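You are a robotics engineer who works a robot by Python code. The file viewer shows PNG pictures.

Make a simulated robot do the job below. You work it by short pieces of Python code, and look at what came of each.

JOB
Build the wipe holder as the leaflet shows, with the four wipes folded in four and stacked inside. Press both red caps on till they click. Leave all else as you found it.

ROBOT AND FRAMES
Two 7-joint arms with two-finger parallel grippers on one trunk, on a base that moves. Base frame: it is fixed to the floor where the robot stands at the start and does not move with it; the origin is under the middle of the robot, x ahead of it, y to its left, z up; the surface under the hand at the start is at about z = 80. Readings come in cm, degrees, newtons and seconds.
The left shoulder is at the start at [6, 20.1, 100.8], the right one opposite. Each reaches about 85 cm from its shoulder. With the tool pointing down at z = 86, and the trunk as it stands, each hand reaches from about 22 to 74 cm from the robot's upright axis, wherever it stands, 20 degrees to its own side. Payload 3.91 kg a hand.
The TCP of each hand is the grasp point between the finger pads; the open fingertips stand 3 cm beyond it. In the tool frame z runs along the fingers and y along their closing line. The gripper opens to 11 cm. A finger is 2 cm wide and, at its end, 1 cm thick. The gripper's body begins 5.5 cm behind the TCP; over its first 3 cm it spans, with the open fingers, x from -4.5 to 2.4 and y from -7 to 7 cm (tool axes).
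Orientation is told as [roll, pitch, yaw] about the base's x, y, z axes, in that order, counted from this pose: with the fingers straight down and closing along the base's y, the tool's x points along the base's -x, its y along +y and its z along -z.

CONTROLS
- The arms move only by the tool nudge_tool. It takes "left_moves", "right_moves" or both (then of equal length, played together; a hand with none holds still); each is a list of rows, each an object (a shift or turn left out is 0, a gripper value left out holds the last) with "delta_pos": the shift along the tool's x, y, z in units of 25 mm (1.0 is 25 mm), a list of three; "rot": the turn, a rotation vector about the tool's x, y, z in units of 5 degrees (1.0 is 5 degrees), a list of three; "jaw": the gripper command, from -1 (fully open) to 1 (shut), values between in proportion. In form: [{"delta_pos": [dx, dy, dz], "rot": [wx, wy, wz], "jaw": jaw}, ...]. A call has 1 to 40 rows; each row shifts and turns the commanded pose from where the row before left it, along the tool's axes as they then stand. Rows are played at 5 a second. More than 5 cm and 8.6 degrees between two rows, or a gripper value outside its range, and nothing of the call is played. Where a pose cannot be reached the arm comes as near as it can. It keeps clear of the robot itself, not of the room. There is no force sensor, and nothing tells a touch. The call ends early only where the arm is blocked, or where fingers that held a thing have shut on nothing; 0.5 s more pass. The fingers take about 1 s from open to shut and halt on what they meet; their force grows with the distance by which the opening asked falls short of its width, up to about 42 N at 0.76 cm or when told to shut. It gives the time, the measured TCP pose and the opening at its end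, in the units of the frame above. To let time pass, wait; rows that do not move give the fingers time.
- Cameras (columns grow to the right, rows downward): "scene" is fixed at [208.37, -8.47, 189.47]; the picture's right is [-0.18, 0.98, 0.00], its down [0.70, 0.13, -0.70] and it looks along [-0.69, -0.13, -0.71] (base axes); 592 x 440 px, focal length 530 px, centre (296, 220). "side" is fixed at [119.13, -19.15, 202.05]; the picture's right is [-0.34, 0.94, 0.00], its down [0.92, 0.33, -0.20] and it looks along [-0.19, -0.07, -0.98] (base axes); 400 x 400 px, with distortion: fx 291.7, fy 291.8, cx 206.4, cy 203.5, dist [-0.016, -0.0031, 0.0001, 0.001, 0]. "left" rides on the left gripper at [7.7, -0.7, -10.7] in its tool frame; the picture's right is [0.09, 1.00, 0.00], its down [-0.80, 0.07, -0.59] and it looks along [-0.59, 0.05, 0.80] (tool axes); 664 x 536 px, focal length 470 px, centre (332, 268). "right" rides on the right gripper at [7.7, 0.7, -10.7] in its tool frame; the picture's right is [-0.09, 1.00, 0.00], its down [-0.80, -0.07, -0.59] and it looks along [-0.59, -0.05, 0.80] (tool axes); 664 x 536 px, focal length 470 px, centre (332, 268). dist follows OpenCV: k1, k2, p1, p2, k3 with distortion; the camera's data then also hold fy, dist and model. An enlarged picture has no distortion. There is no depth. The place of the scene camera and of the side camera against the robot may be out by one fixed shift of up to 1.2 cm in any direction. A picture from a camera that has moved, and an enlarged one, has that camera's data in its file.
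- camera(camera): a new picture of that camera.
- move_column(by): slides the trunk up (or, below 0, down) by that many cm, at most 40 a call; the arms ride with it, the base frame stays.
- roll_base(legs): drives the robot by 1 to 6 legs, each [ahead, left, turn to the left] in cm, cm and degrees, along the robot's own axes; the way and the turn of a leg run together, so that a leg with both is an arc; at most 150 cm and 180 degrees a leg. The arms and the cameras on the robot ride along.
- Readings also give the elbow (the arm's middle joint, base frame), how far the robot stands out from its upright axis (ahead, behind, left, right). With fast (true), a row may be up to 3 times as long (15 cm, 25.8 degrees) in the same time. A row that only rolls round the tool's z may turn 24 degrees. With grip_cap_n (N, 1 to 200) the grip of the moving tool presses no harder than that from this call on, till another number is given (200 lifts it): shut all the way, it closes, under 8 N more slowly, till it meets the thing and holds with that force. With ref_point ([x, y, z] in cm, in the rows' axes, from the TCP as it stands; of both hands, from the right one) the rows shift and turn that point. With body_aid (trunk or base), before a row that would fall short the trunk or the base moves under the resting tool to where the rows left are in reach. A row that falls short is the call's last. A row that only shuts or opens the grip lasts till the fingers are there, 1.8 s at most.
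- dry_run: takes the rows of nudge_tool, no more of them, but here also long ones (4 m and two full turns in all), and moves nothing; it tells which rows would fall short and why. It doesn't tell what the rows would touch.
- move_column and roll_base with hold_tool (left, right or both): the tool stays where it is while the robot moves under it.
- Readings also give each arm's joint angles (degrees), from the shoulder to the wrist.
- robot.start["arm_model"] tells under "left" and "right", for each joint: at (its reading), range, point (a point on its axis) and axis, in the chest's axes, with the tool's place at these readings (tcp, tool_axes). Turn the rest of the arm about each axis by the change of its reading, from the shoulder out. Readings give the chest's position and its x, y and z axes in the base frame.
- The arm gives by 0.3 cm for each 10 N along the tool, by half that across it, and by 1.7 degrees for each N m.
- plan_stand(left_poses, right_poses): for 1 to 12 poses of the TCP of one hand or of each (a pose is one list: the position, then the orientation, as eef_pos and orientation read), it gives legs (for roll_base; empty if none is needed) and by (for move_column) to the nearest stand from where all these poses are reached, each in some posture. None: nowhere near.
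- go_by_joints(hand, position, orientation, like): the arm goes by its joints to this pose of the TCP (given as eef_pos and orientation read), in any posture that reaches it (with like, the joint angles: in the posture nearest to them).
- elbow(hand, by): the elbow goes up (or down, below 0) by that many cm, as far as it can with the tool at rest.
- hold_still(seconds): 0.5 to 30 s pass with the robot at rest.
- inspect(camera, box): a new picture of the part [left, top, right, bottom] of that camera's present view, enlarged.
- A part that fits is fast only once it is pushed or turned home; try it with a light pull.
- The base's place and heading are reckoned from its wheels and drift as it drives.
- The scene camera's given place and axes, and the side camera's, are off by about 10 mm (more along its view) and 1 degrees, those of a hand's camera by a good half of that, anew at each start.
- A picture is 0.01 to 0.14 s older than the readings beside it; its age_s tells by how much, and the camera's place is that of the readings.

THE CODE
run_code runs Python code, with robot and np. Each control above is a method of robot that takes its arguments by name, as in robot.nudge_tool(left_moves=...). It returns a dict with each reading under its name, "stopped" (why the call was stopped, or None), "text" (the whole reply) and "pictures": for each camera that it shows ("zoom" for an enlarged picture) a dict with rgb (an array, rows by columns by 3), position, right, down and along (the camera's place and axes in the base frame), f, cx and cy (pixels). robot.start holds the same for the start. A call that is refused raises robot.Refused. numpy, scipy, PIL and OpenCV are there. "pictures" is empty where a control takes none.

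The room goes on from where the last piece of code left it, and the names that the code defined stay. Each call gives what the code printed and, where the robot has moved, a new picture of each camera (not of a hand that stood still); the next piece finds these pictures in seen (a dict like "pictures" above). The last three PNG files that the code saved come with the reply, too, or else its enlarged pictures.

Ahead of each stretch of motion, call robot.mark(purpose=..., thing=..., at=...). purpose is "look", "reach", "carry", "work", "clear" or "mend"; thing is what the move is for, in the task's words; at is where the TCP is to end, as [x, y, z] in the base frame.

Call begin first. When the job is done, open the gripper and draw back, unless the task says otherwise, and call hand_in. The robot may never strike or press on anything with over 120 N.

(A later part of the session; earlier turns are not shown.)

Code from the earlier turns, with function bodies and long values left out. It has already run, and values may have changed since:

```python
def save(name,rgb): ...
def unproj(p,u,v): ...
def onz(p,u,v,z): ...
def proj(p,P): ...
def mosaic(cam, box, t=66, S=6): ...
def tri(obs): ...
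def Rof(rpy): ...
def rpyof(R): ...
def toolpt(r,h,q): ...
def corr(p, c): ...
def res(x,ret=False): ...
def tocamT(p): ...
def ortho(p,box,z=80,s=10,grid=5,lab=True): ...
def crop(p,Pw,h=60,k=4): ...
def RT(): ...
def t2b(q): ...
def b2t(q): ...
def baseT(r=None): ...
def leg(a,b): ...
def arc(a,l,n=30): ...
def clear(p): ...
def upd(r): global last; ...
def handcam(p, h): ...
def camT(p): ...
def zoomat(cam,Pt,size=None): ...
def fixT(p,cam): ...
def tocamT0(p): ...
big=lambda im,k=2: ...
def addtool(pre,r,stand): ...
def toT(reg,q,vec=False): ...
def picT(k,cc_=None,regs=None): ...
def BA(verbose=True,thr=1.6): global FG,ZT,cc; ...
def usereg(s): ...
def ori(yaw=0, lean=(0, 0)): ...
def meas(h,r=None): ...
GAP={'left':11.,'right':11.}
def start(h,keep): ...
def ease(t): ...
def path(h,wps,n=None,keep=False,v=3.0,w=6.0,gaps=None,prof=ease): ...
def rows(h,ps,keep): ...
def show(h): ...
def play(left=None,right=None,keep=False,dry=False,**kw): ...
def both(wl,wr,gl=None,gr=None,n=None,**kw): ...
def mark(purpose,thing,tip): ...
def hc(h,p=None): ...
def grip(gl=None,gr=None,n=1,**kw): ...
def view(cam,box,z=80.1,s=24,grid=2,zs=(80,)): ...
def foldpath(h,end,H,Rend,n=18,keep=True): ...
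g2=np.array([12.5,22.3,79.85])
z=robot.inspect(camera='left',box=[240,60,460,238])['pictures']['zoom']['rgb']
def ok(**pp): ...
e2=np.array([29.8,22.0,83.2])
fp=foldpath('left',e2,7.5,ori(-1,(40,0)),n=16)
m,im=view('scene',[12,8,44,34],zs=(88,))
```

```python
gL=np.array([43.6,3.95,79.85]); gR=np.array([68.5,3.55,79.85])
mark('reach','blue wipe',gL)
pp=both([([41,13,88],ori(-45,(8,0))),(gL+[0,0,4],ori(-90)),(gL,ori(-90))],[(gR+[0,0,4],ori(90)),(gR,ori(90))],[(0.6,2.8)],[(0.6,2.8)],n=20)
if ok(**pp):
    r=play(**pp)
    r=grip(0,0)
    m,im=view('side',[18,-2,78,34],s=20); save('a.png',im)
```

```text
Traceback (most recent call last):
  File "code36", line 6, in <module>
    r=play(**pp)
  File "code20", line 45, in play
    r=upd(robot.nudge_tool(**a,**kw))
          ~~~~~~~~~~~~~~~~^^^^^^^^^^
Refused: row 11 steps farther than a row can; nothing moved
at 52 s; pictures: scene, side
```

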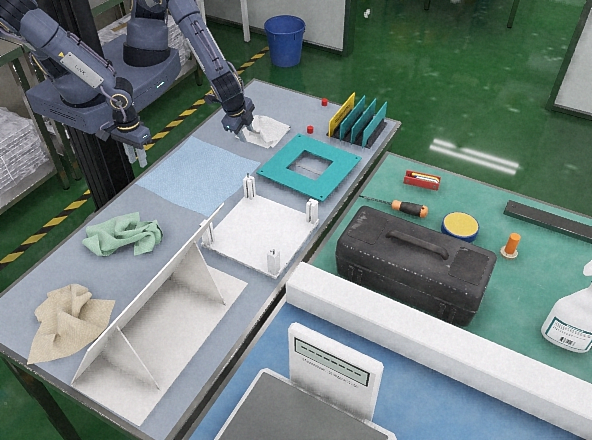

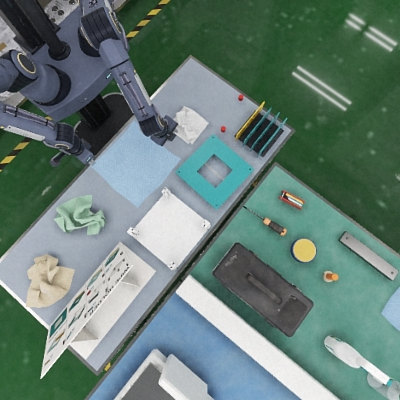

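```python
_path=path
def fits(h,ps,keep):
    rr=rows(h,ps,keep); return max(np.linalg.norm(x['delta_pos'])*2.5 for x in rr)<4.6 and max(np.linalg.norm(x['rot'])*5 for x in rr)<8.2
def path(h,wps,n=None,keep=False,**kw):
    ps=_path(h,wps,n=n,keep=keep,**kw)
    while not fits(h,ps,keep): ps=_path(h,wps,n=len(ps)+1,keep=keep,**kw)
    return ps
def both(wl,wr,gl=None,gr=None,n=None,**kw):
    n=max(len(path('left',wl,n=n,**kw)),len(path('right',wr,n=n,**kw)))
    while True:
        d=dict(left=path('left',wl,n=n,gaps=gl,**kw),right=path('right',wr,n=n,gaps=gr,**kw))
        if len(d['left'])==len(d['right']): return d
        n+=1
pp=both([([41,13,88],ori(-45,(8,0))),(gL+[0,0,4],ori(-90)),(gL,ori(-90))],[(gR+[0,0,4],ori(90)),(gR,ori(90))],[(0.6,2.8)],[(0.6,2.8)],n=20)
print(len(pp['left']))
if ok(**pp):
    r=play(**pp)
    r=grip(0,0)
    m,im=view('side',[18,-2,78,34],s=20); save('a.png',im)
```

```text
24
left tip [43.58  3.93 80.12] gap 2.77 j [-35  64  -5 109 -36  21 -23] elb [ 33.  -1. 133.] err [-0.02 -0.02  0.27] rot [-0.1   0.3  -0.04]
right tip [68.48  3.58 80.09] gap 2.72 j [ 25  45   9 124 -81  25 -31] elb [ 80.  -4. 132.] err [-0.02  0.03  0.24] rot [ 0.2  -0.   -0.04]
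left tip [43.7   3.91 80.14] gap 0.12 j [-35  64  -5 109 -36  21 -23] elb [ 33.  -1. 133.] err [ 0.1  -0.04  0.29] rot [-0.1   0.   -0.24]
right tip [68.42  3.58 80.09] gap 0.17 j [ 26  45   9 124 -80  25 -32] elb [ 80.  -4. 132.] err [-0.08  0.03  0.24] rot [0.2  0.3  0.36]
at 59 s; pictures: scene, right, left, side, a.png
```

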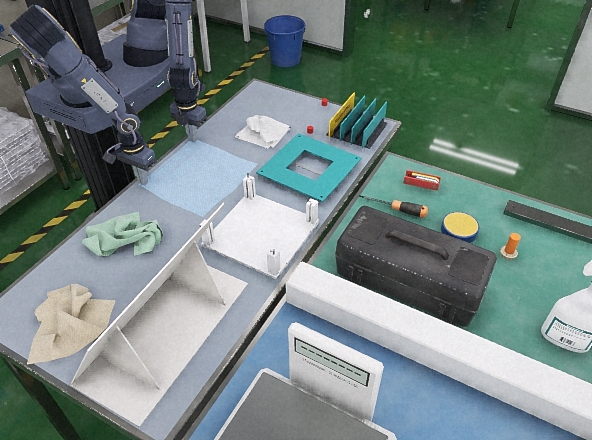

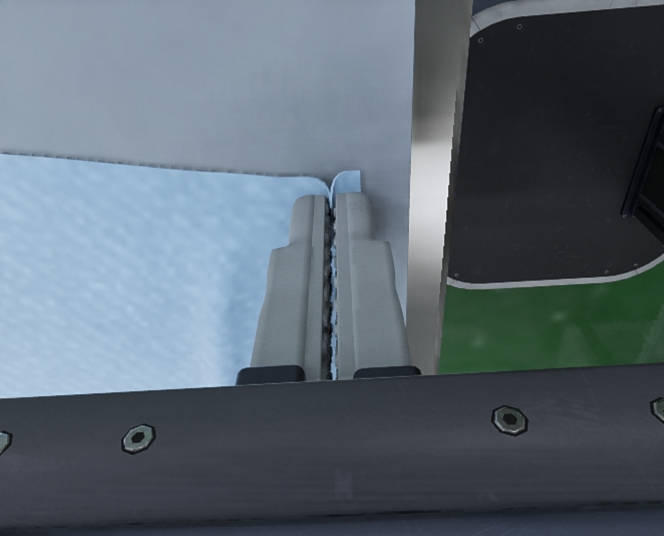

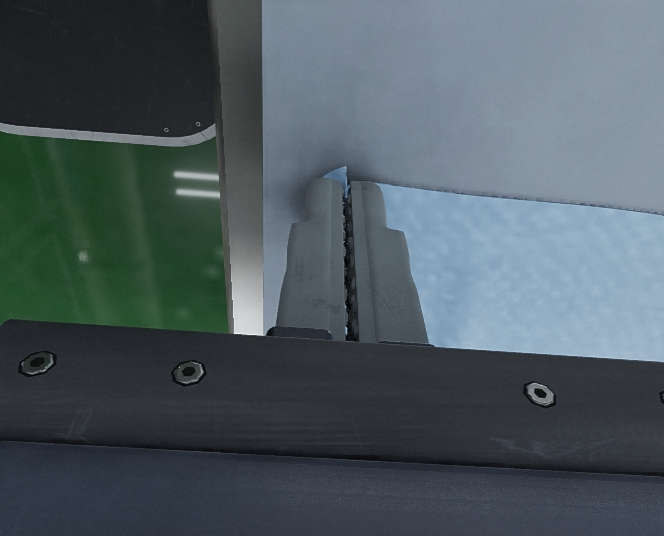

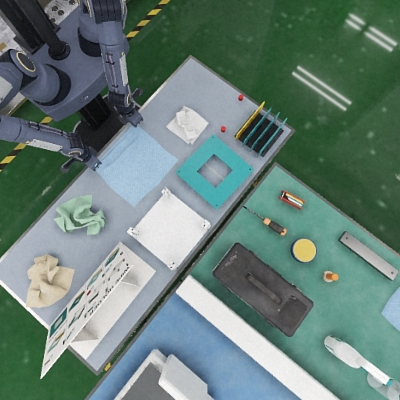

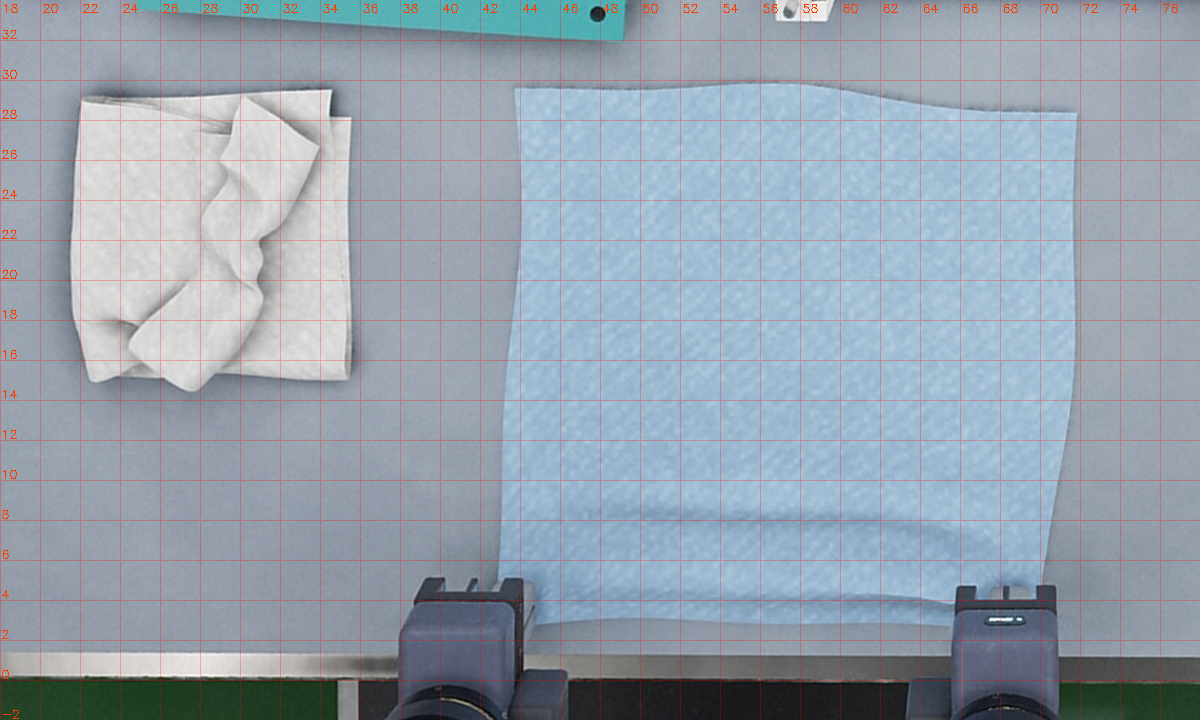

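```python
z=robot.inspect(camera='left',box=[290,130,400,219])['pictures']['zoom']['rgb']
z=np.clip((z.astype(float)-30)*1.7,0,255).astype(np.uint8); save('b.png',z)
z=zoomat('scene',[44,4,81],size=50)['rgb']; save('c.png',big(z,1.6))
```

```text
at 59 s; pictures: b.png, c.png
```

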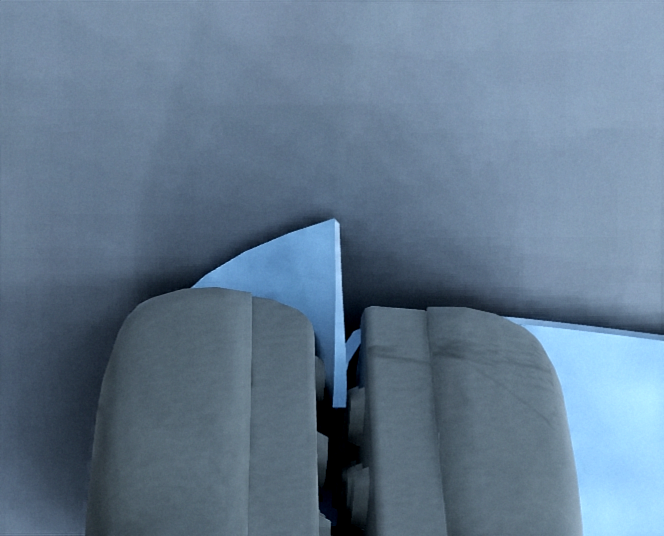

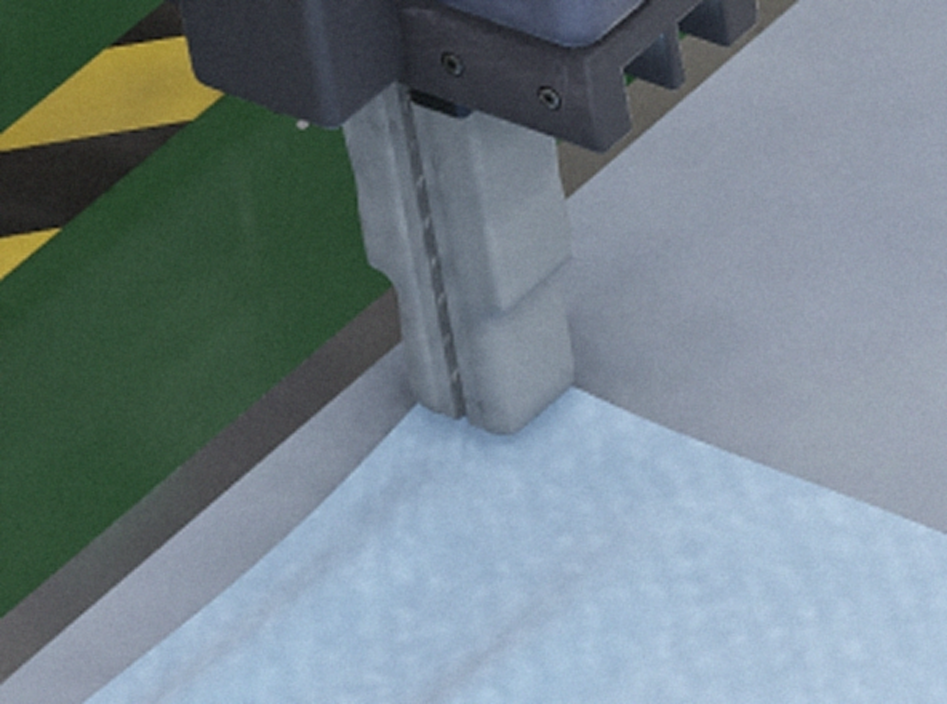

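```python
eL=np.array([45.05,26.2,82.0]); eR=np.array([70.1,24.1,82.0])
pp=dict(left=foldpath('left',eL,9,ori(-92,(0,12)),n=16),right=foldpath('right',eR,9,ori(88,(0,12)),n=16))
if ok(**pp,keep=True):
    mark('work','blue wipe',eL)
    play(**pp,keep=True)
    m,im=view('scene',[40,8,76,34],zs=(86,)); save('b.png',big(m['rgb'],1.3))
```

```text
left tip [45.15 26.11 81.98] gap 0.12 j [-16  86   9  39 -24  75 -62] elb [ 30.   7. 118.] err [ 0.1  -0.09 -0.02] rot [-0.22 -0.28 -0.18]
right tip [69.94 24.19 82.06] gap 0.17 j [ 22  66  23  64 -46  69 -73] elb [ 78.   3. 122.] err [-0.16  0.09  0.06] rot [0.31 0.61 0.22]
at 63 s; pictures: scene, right, left, side, b.png
```

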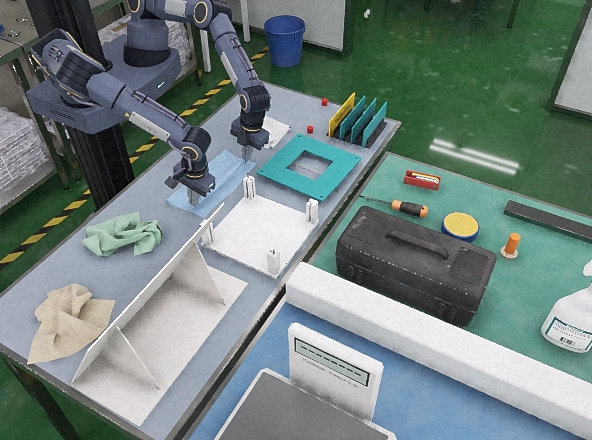

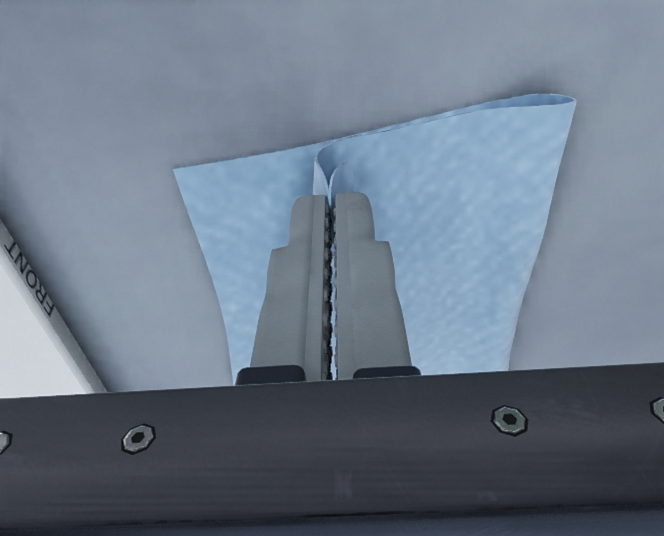

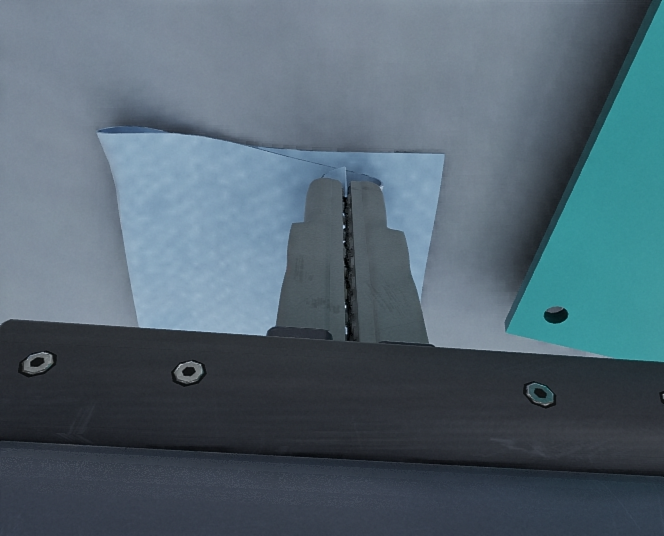

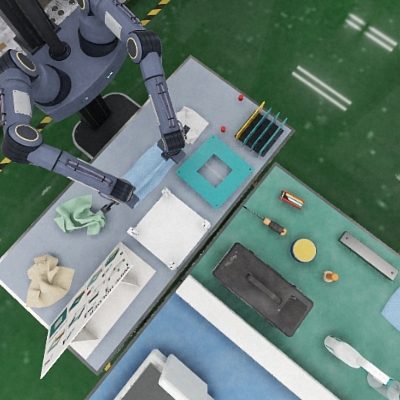

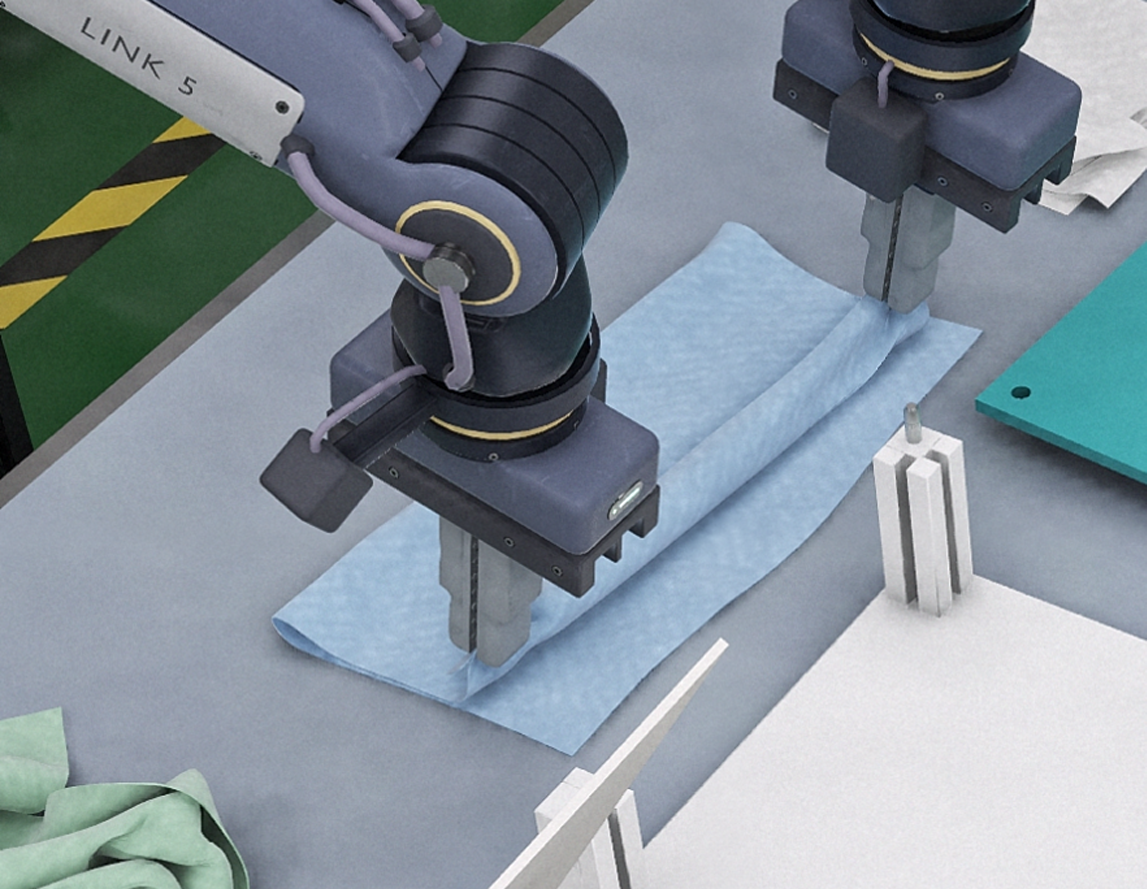

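```python
mark('clear','blue wipe',eL+[0,2.6,0.6])
r=grip(3.0,3.0)
r=play(**both([(eL+[0,2.6,0.5],ori(-92))],[(eR+[0,3.4,0.1],ori(88))],n=6))
m,im=view('scene',[40,8,76,34],zs=(86,)); save('b.png',big(m['rgb'],1.3))
```

```text
left tip [45.03 26.15 81.93] gap 3.02 j [-16  86   9  39 -25  76 -62] elb [ 30.   7. 118.] err [-0.02 -0.05 -0.07] rot [-0.2   0.22 -0.18]
right tip [70.05 24.13 82.05] gap 2.98 j [ 22  66  23  64 -46  69 -73] elb [ 78.   3. 122.] err [-0.05  0.03  0.05] rot [0.09 0.01 0.22]
left tip [45.01 28.78 82.54] gap 3.02 j [-18  80   6  50 -29  60 -56] elb [ 29.   6. 122.] err [-0.04 -0.02  0.04] rot [ 0.2  -0.11  0.36]
right tip [70.09 27.51 82.15] gap 2.98 j [ 23  64  24  69 -51  57 -69] elb [ 78.   3. 123.] err [-0.01  0.01  0.05] rot [-0.1   0.   -0.14]
at 66 s; pictures: scene, right, left, side, b.png
```

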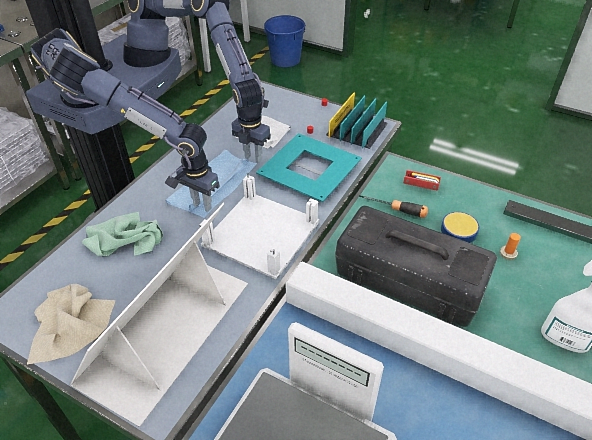

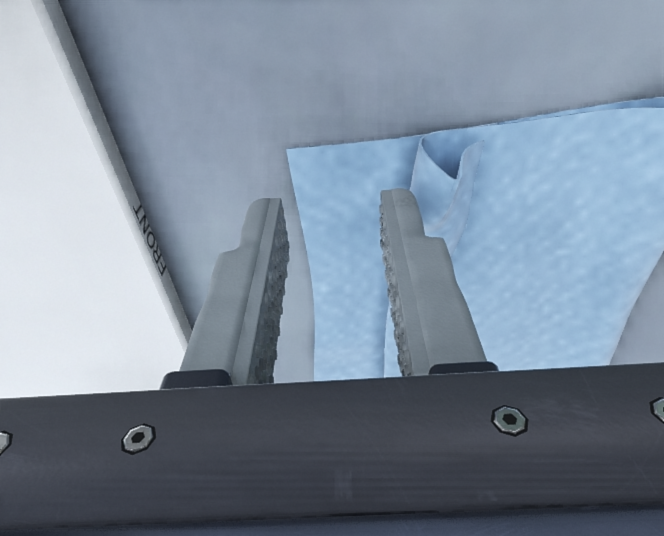

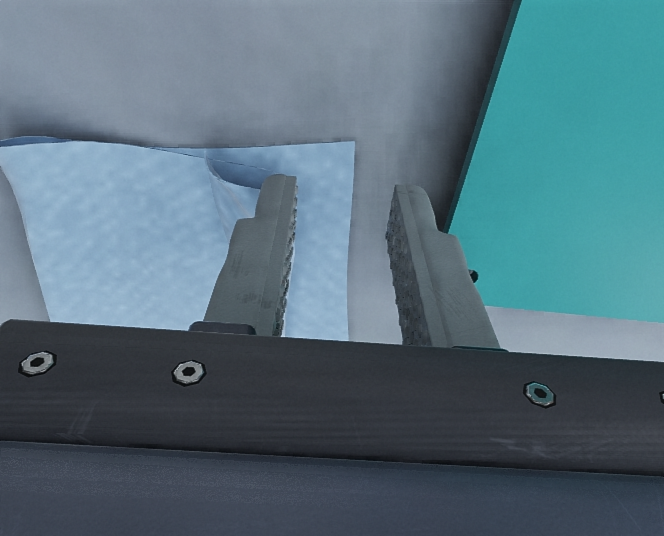

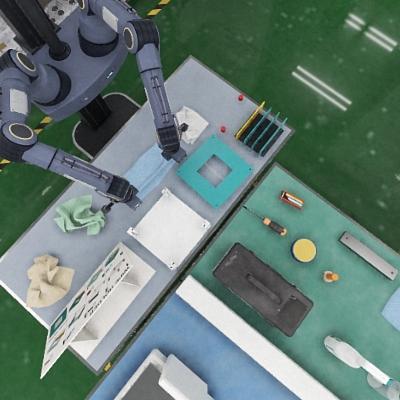

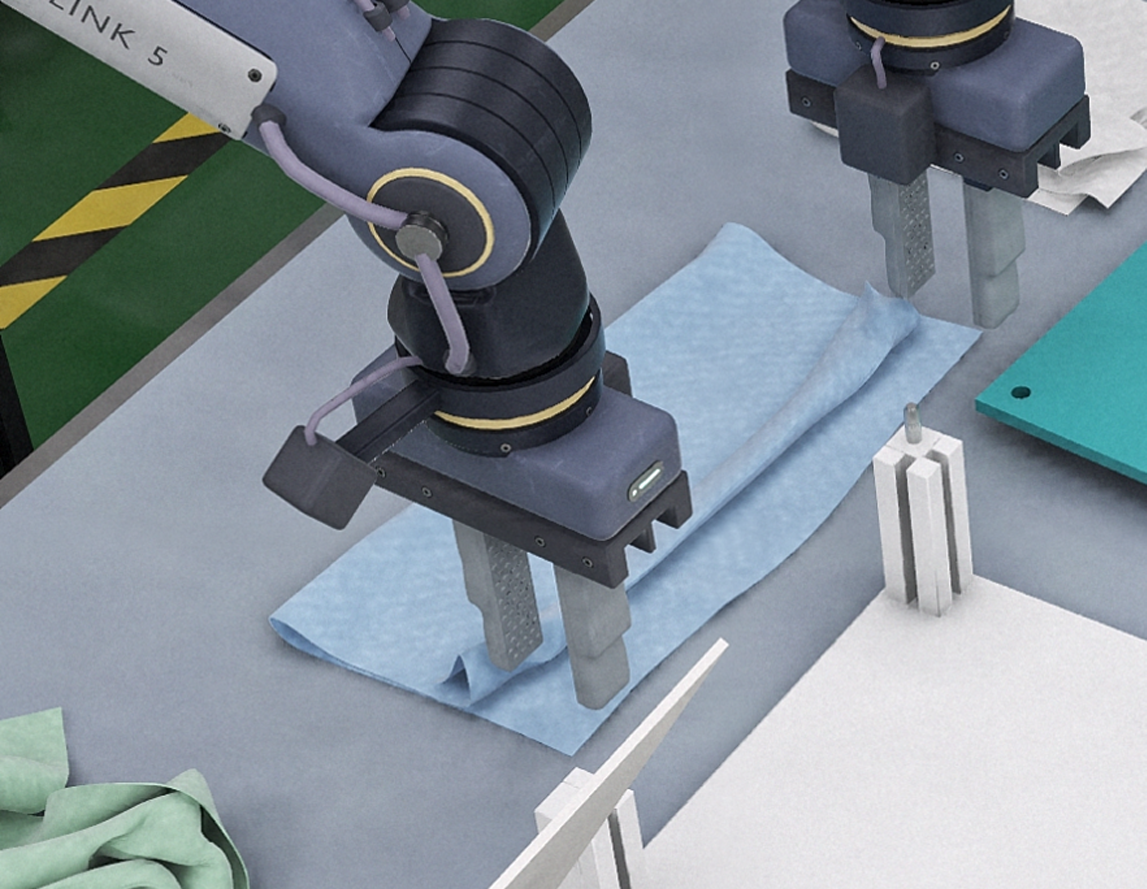

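```python
mark('mend','blue wipe',[47.3,29.6,80.6])
bl=[([46.2,25.5,83.6],None),([47.3,21.8,82.3],ori(-92)),([47.3,21.6,80.6],None)]
br=[([68.8,24.0,83.6],None),([67.6,20.2,82.3],ori(88)),([67.6,20.0,80.6],None)]
r=play(**both(bl,br,[(0.6,1.3)],[(0.6,1.3)],n=9))
r=play(**both([([47.3,29.3,80.55],None)],[([67.6,28.2,80.55],None)],n=10))
m,im=view('scene',[40,8,76,34],zs=(86,)); save('b.png',big(m['rgb'],1.3))
```

```text
left tip [47.29 21.57 80.53] gap 1.42 j [-22  76   4  68 -30  49 -47] elb [ 30.   5. 125.] err [-0.01 -0.03 -0.07] rot [-0.21 -0.19 -0.14]
right tip [67.59 19.93 80.58] gap 1.45 j [ 23  57  19  90 -55  45 -57] elb [ 79.   1. 126.] err [-0.01 -0.07 -0.02] rot [-0.29  0.21 -0.14]
left tip [47.25 29.33 80.6 ] gap 1.12 j [-19  86   6  42 -28  62 -57] elb [ 31.   6. 119.] err [-0.05  0.03  0.05] rot [0.11 0.4  0.  ]
right tip [67.59 28.26 80.58] gap 1.45 j [ 21  67  23  67 -52  56 -66] elb [ 77.   4. 122.] err [-0.01  0.06  0.03] rot [ 0.4  -0.11  0.1 ]
at 71 s; pictures: scene, right, left, side, b.png
```

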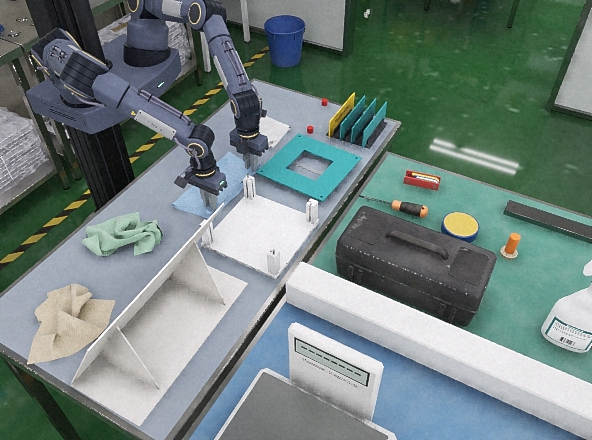

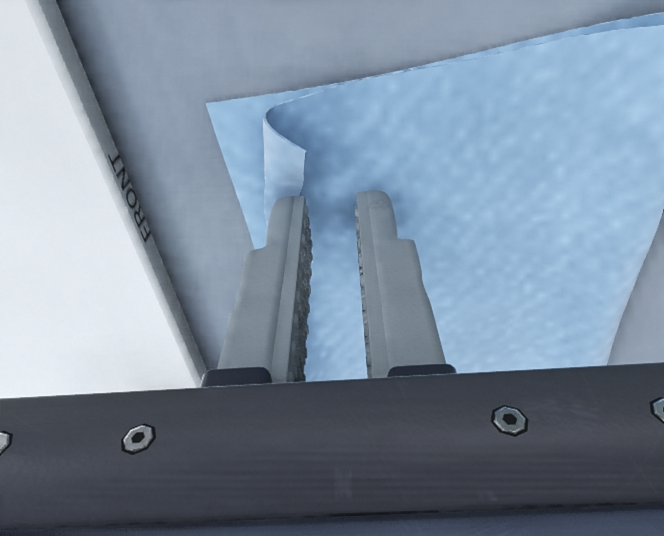

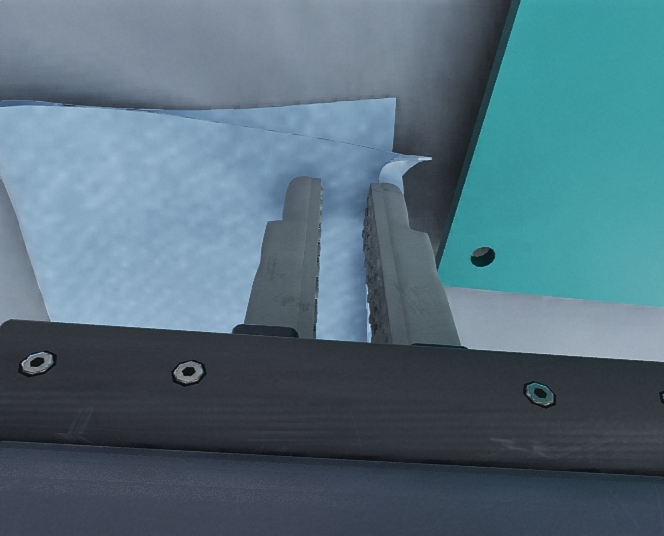

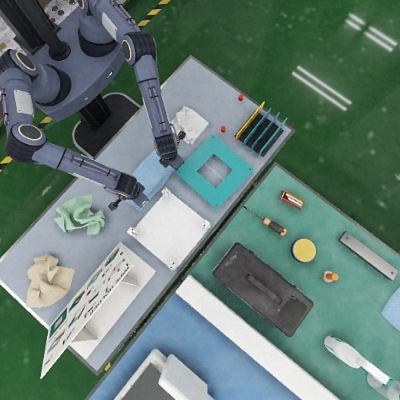

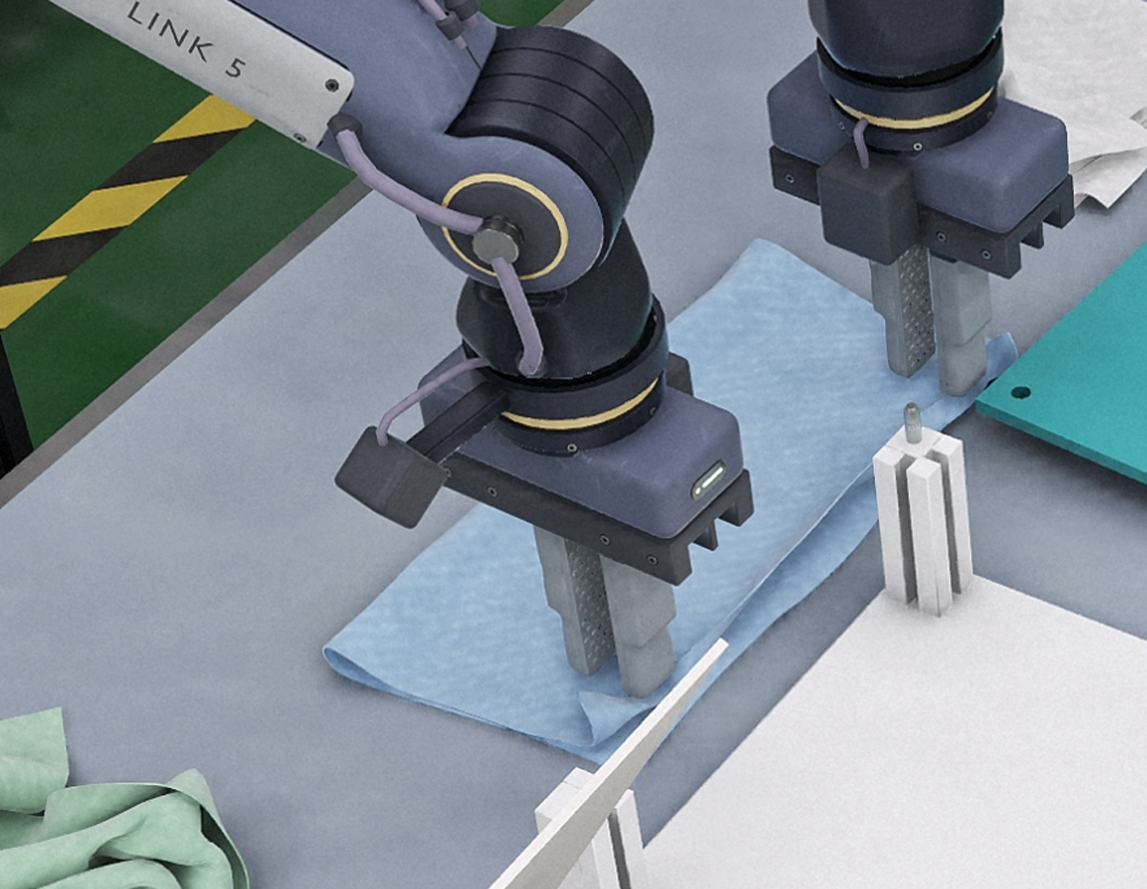

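```python
mark('clear','blue wipe',[45,24,88])
r=play(**both([([47.3,29.5,83.5],None),([45.5,26,88],None)],[([67.6,28.8,83.5],None),([68.5,25,88],None)],n=8))
m,im=view('scene',[40,8,76,34],zs=(86,)); save('b.png',big(m['rgb'],1.3))
save('a.png',im)
```

```text
left tip [45.5  26.01 88.03] gap 1.22 j [-20  71   6  60 -28  60 -53] elb [ 28.   5. 127.] err [0.   0.01 0.03] rot [ 0.09 -0.3  -0.  ]
right tip [68.47 25.02 88.02] gap 1.45 j [ 22  54  25  78 -49  58 -66] elb [ 79.   0. 128.] err [-0.03  0.02  0.02] rot [ 0.  0. -0.]
at 73 s; pictures: scene, right, left, side, b.png, a.png
```

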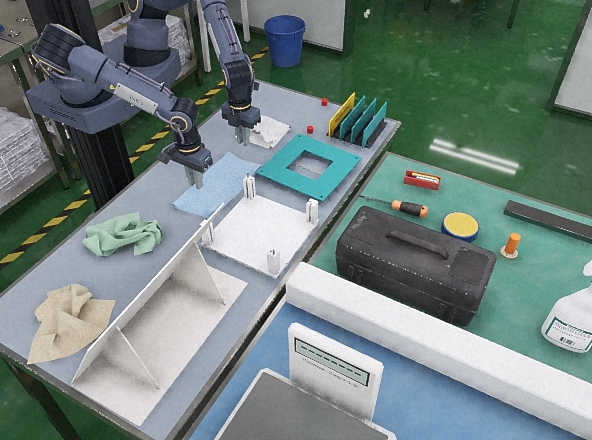

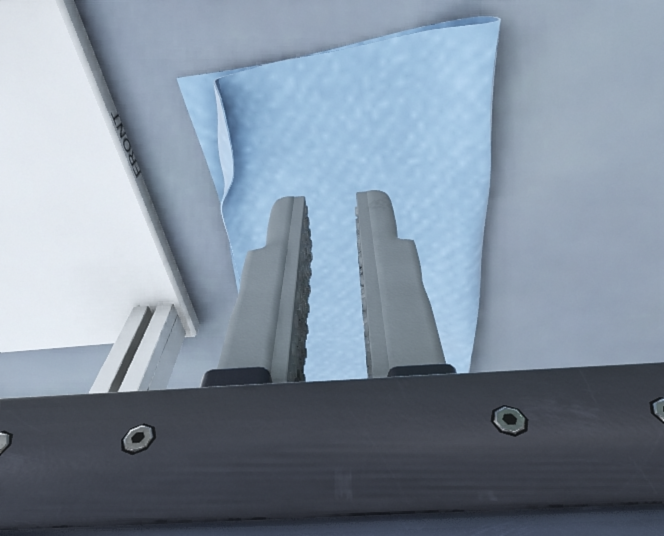

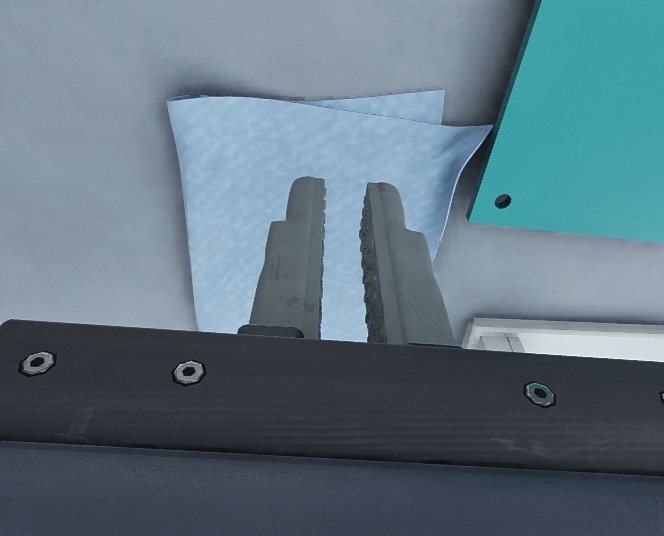

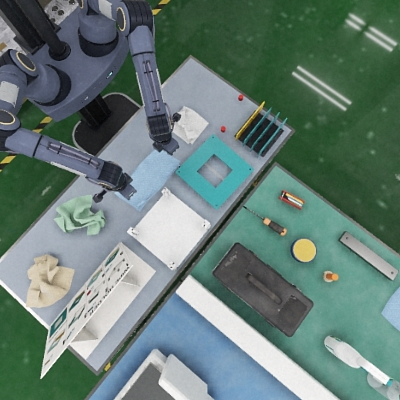

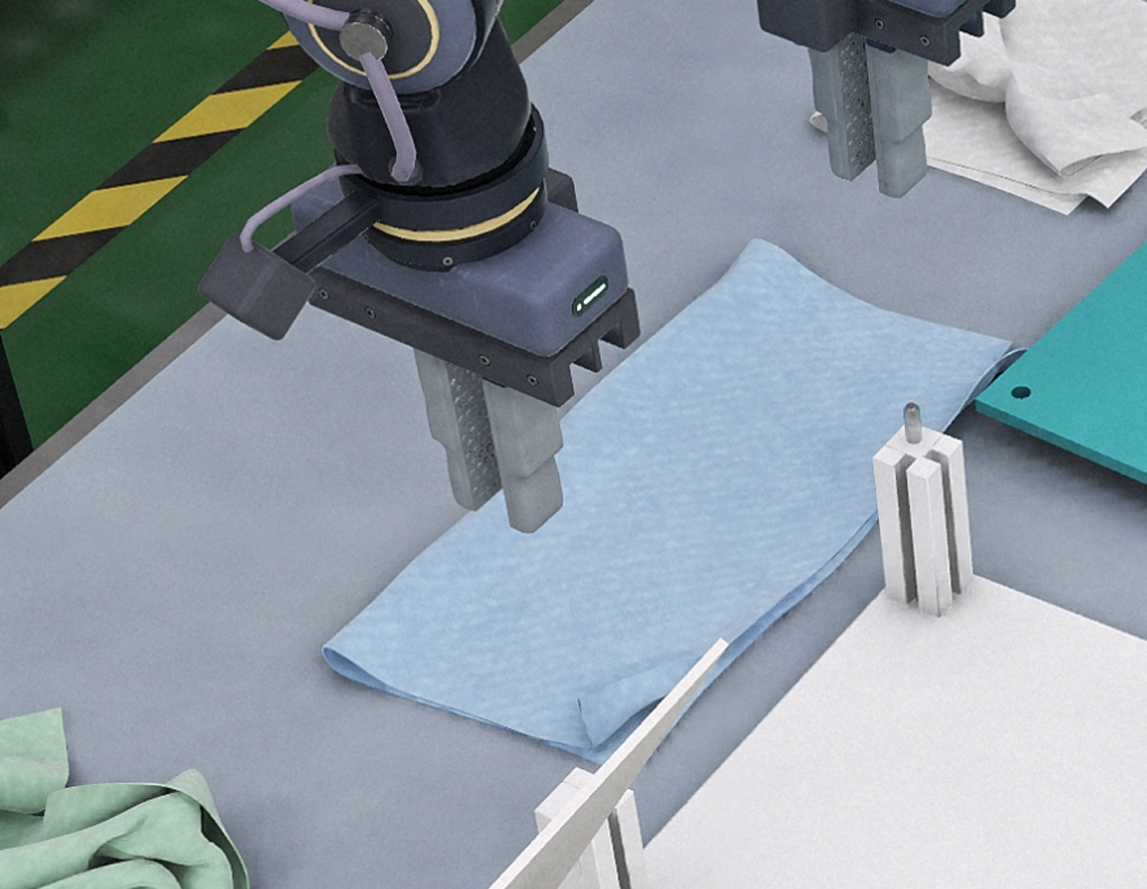

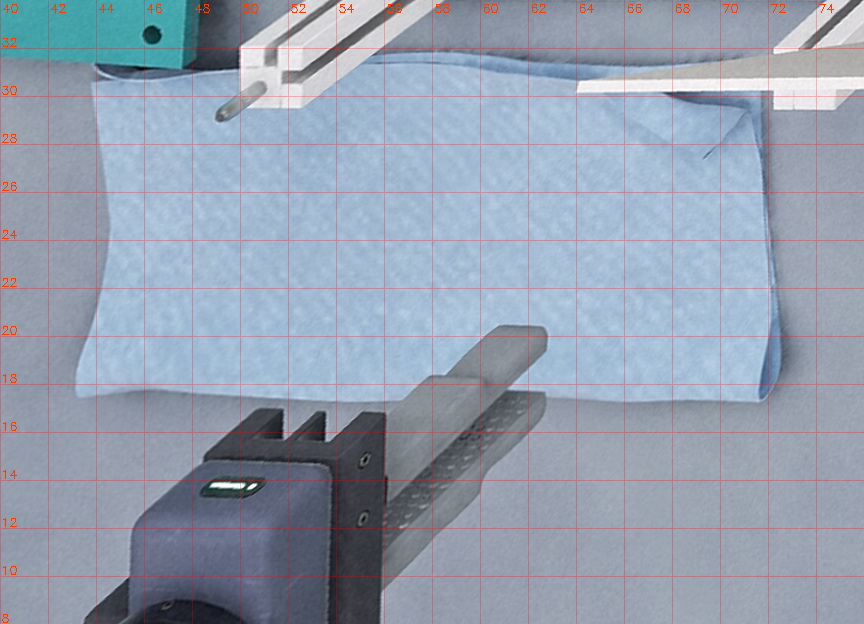

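```python
g3=np.array([23.0,22.2,79.95])
pp=both([([30,16,96],ori(-65)),([2,4,97],ori(-45))],[([50,22,91],ori(55)),(g3+[2,0,7],ori(5)),(g3+[0,0,3.5],ori(0))],[(0.7,4.0)],[(0.7,4.0)],n=22)
print(len(pp['left']))
print(min(np.linalg.norm(a[0]-b[0]) for a,b in zip(pp['left'],pp['right'])))
# whole carry, to test the reach
def chain(h,wps,**kw):
    return path(h,wps,**kw)
r=robot.dry_run(**{h+'_moves':rows(h,p,False) for h,p in pp.items()}); print(r['text'])
test=[(g3+[0,0,3.5],ori(0),4),(g3,ori(0),4),(g3+[3,0,17],ori(10),0),([50,35,99],ori(60,(0,-25)),0),([69,54,96],ori(90,(0,-45)),0),([69,39,83],ori(90,(0,-40)),0)]
test=[(np.array(a,float),b,c) for a,b,c in test]
r=robot.dry_run(left_moves=rows('left',[pp['left'][-1]]*len(test),False),right_moves=rows('right',test,False)); print(r['text'])
```

```text
22
19.602288736270186
every row is in reach
every row is in reach
at 73 s; pictures: scene, side
```

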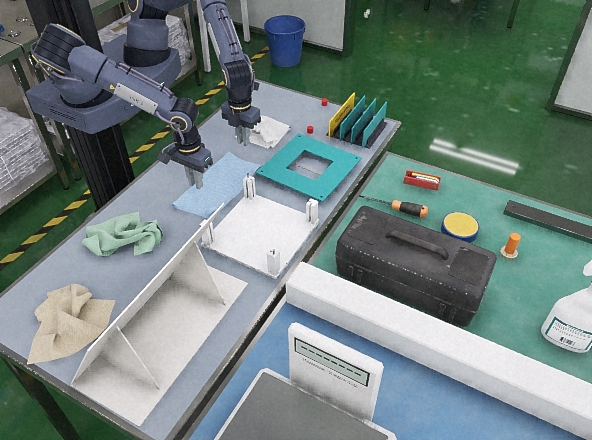

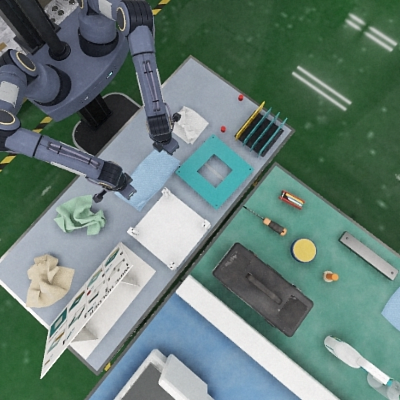

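```python
def delay(h,ps,k,keep=False):
    p,Rm=start(h,keep); return [(p,Rm,GAP[h])]*k+list(ps)
mark('reach','white wipe',g3)
pp['right']=delay('right',pp['right'],2)
r=play(**pp)
z=robot.inspect(camera='right',box=[0,0,420,339])['pictures']['zoom']['rgb']; save('b.png',big(z,1.5))
```

```text
left tip [ 2.06  3.96 97.13] gap 3.92 j [ 16  14 -14 113 -20  45 -61] elb [  8. -17. 143.] err [ 0.06 -0.04  0.13] rot [-0.28 -0.    0.06]
right tip [23.07 22.11 83.4 ] gap 3.95 j [-32  90  11  38 -31  67  49] elb [ 45.   3. 119.] err [ 0.07 -0.09 -0.05] rot [-0.1  -0.2   0.16]
at 79 s; pictures: scene, right, left, side, b.png
```

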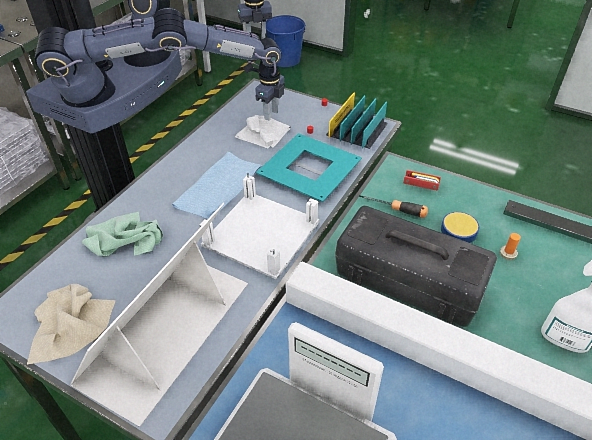

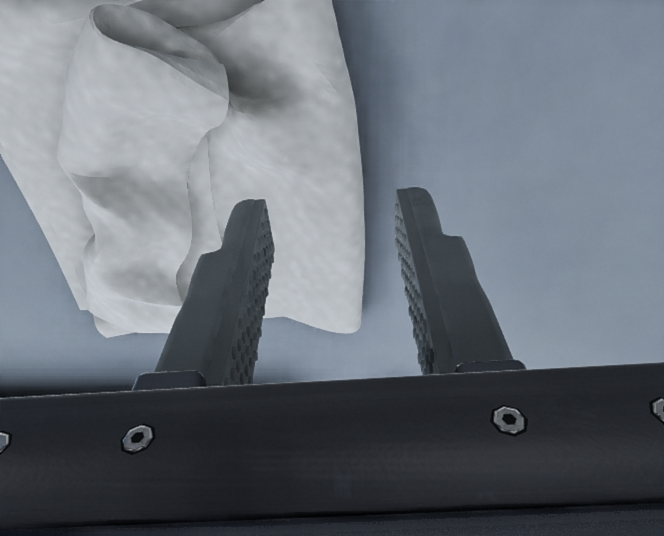

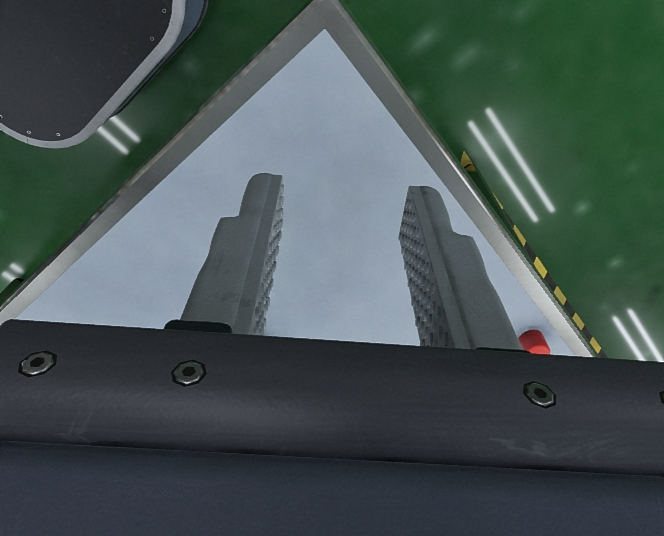

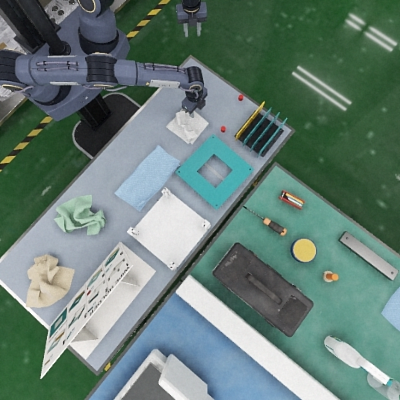

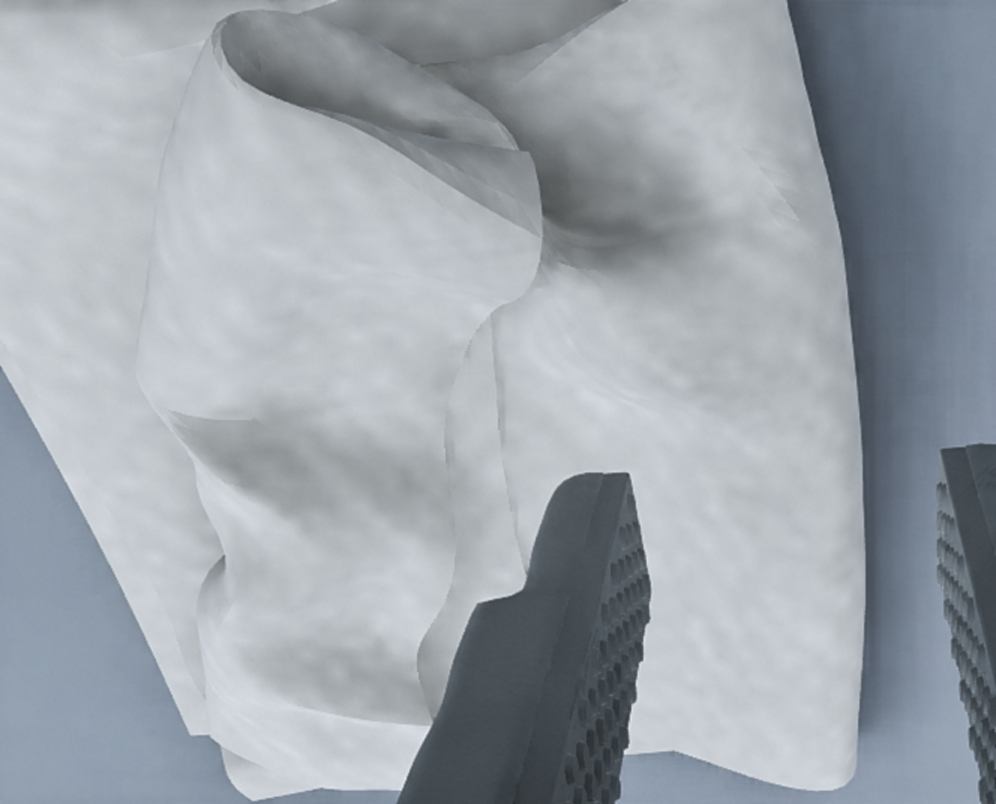

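```python
print(onz(hc('right'),362,180,81))
g3=np.array([23.2,22.2,79.95])
r=play(right=path('right',[(g3,ori(0))],n=5))
r=grip(gr=0)
z=robot.inspect(camera='right',box=[130,0,500,298])['pictures']['zoom']['rgb']; save('b.png',z)
```

```text
[21.99 21.97 81.  ]
right tip [23.15 22.23 80.15] gap 3.95 j [-32  94  10  36 -31  65  49] elb [ 45.   3. 117.] err [-0.05  0.03  0.2 ] rot [ 0.3  -0.1  -0.24]
right tip [23.1  22.23 80.15] gap 0.23 j [-32  94  10  36 -31  65  49] elb [ 45.   3. 117.] err [-0.1   0.03  0.2 ] rot [ 0.3  -0.1  -0.34]
at 82 s; pictures: scene, right, side, b.png
```

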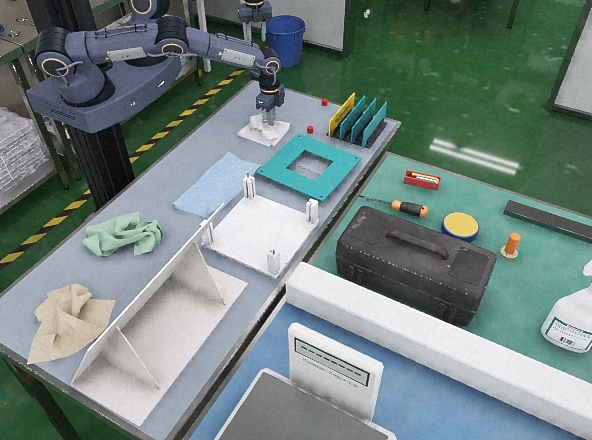

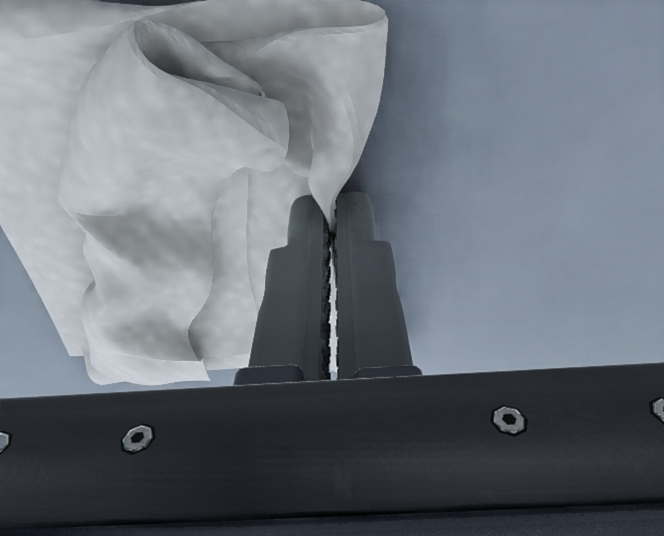

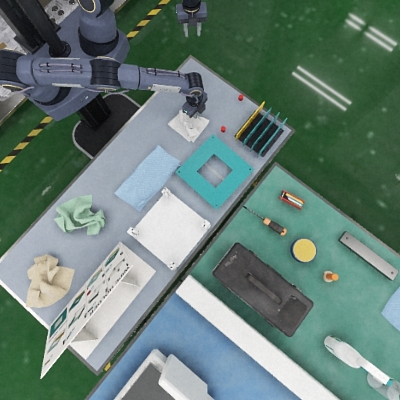

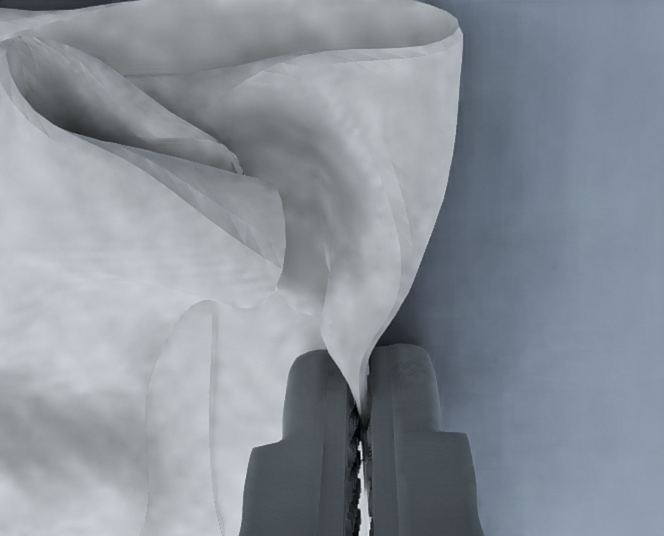

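```python
mark('carry','white wipe',[69,39.5,83])
r=play(right=path('right',[([26,22.2,87],ori(0)),([31,22.2,97],ori(0))],n=11,keep=True),keep=True)
m,im=view('scene',[18,10,42,34],zs=(100,)); save('b.png',big(m['rgb'],1.5))
m,im=view('side',[18,10,42,34],zs=(100,)); save('a.png',big(m['rgb'],1.3))
```

```text
right tip [30.99 22.19 97.  ] gap 0.22 j [-28  66  13  58 -30  71  48] elb [ 53.   2. 130.] err [-0.01 -0.01  0.  ] rot [ 0.2  -0.2  -0.34]
at 86 s; pictures: scene, right, side, b.png, a.png
```

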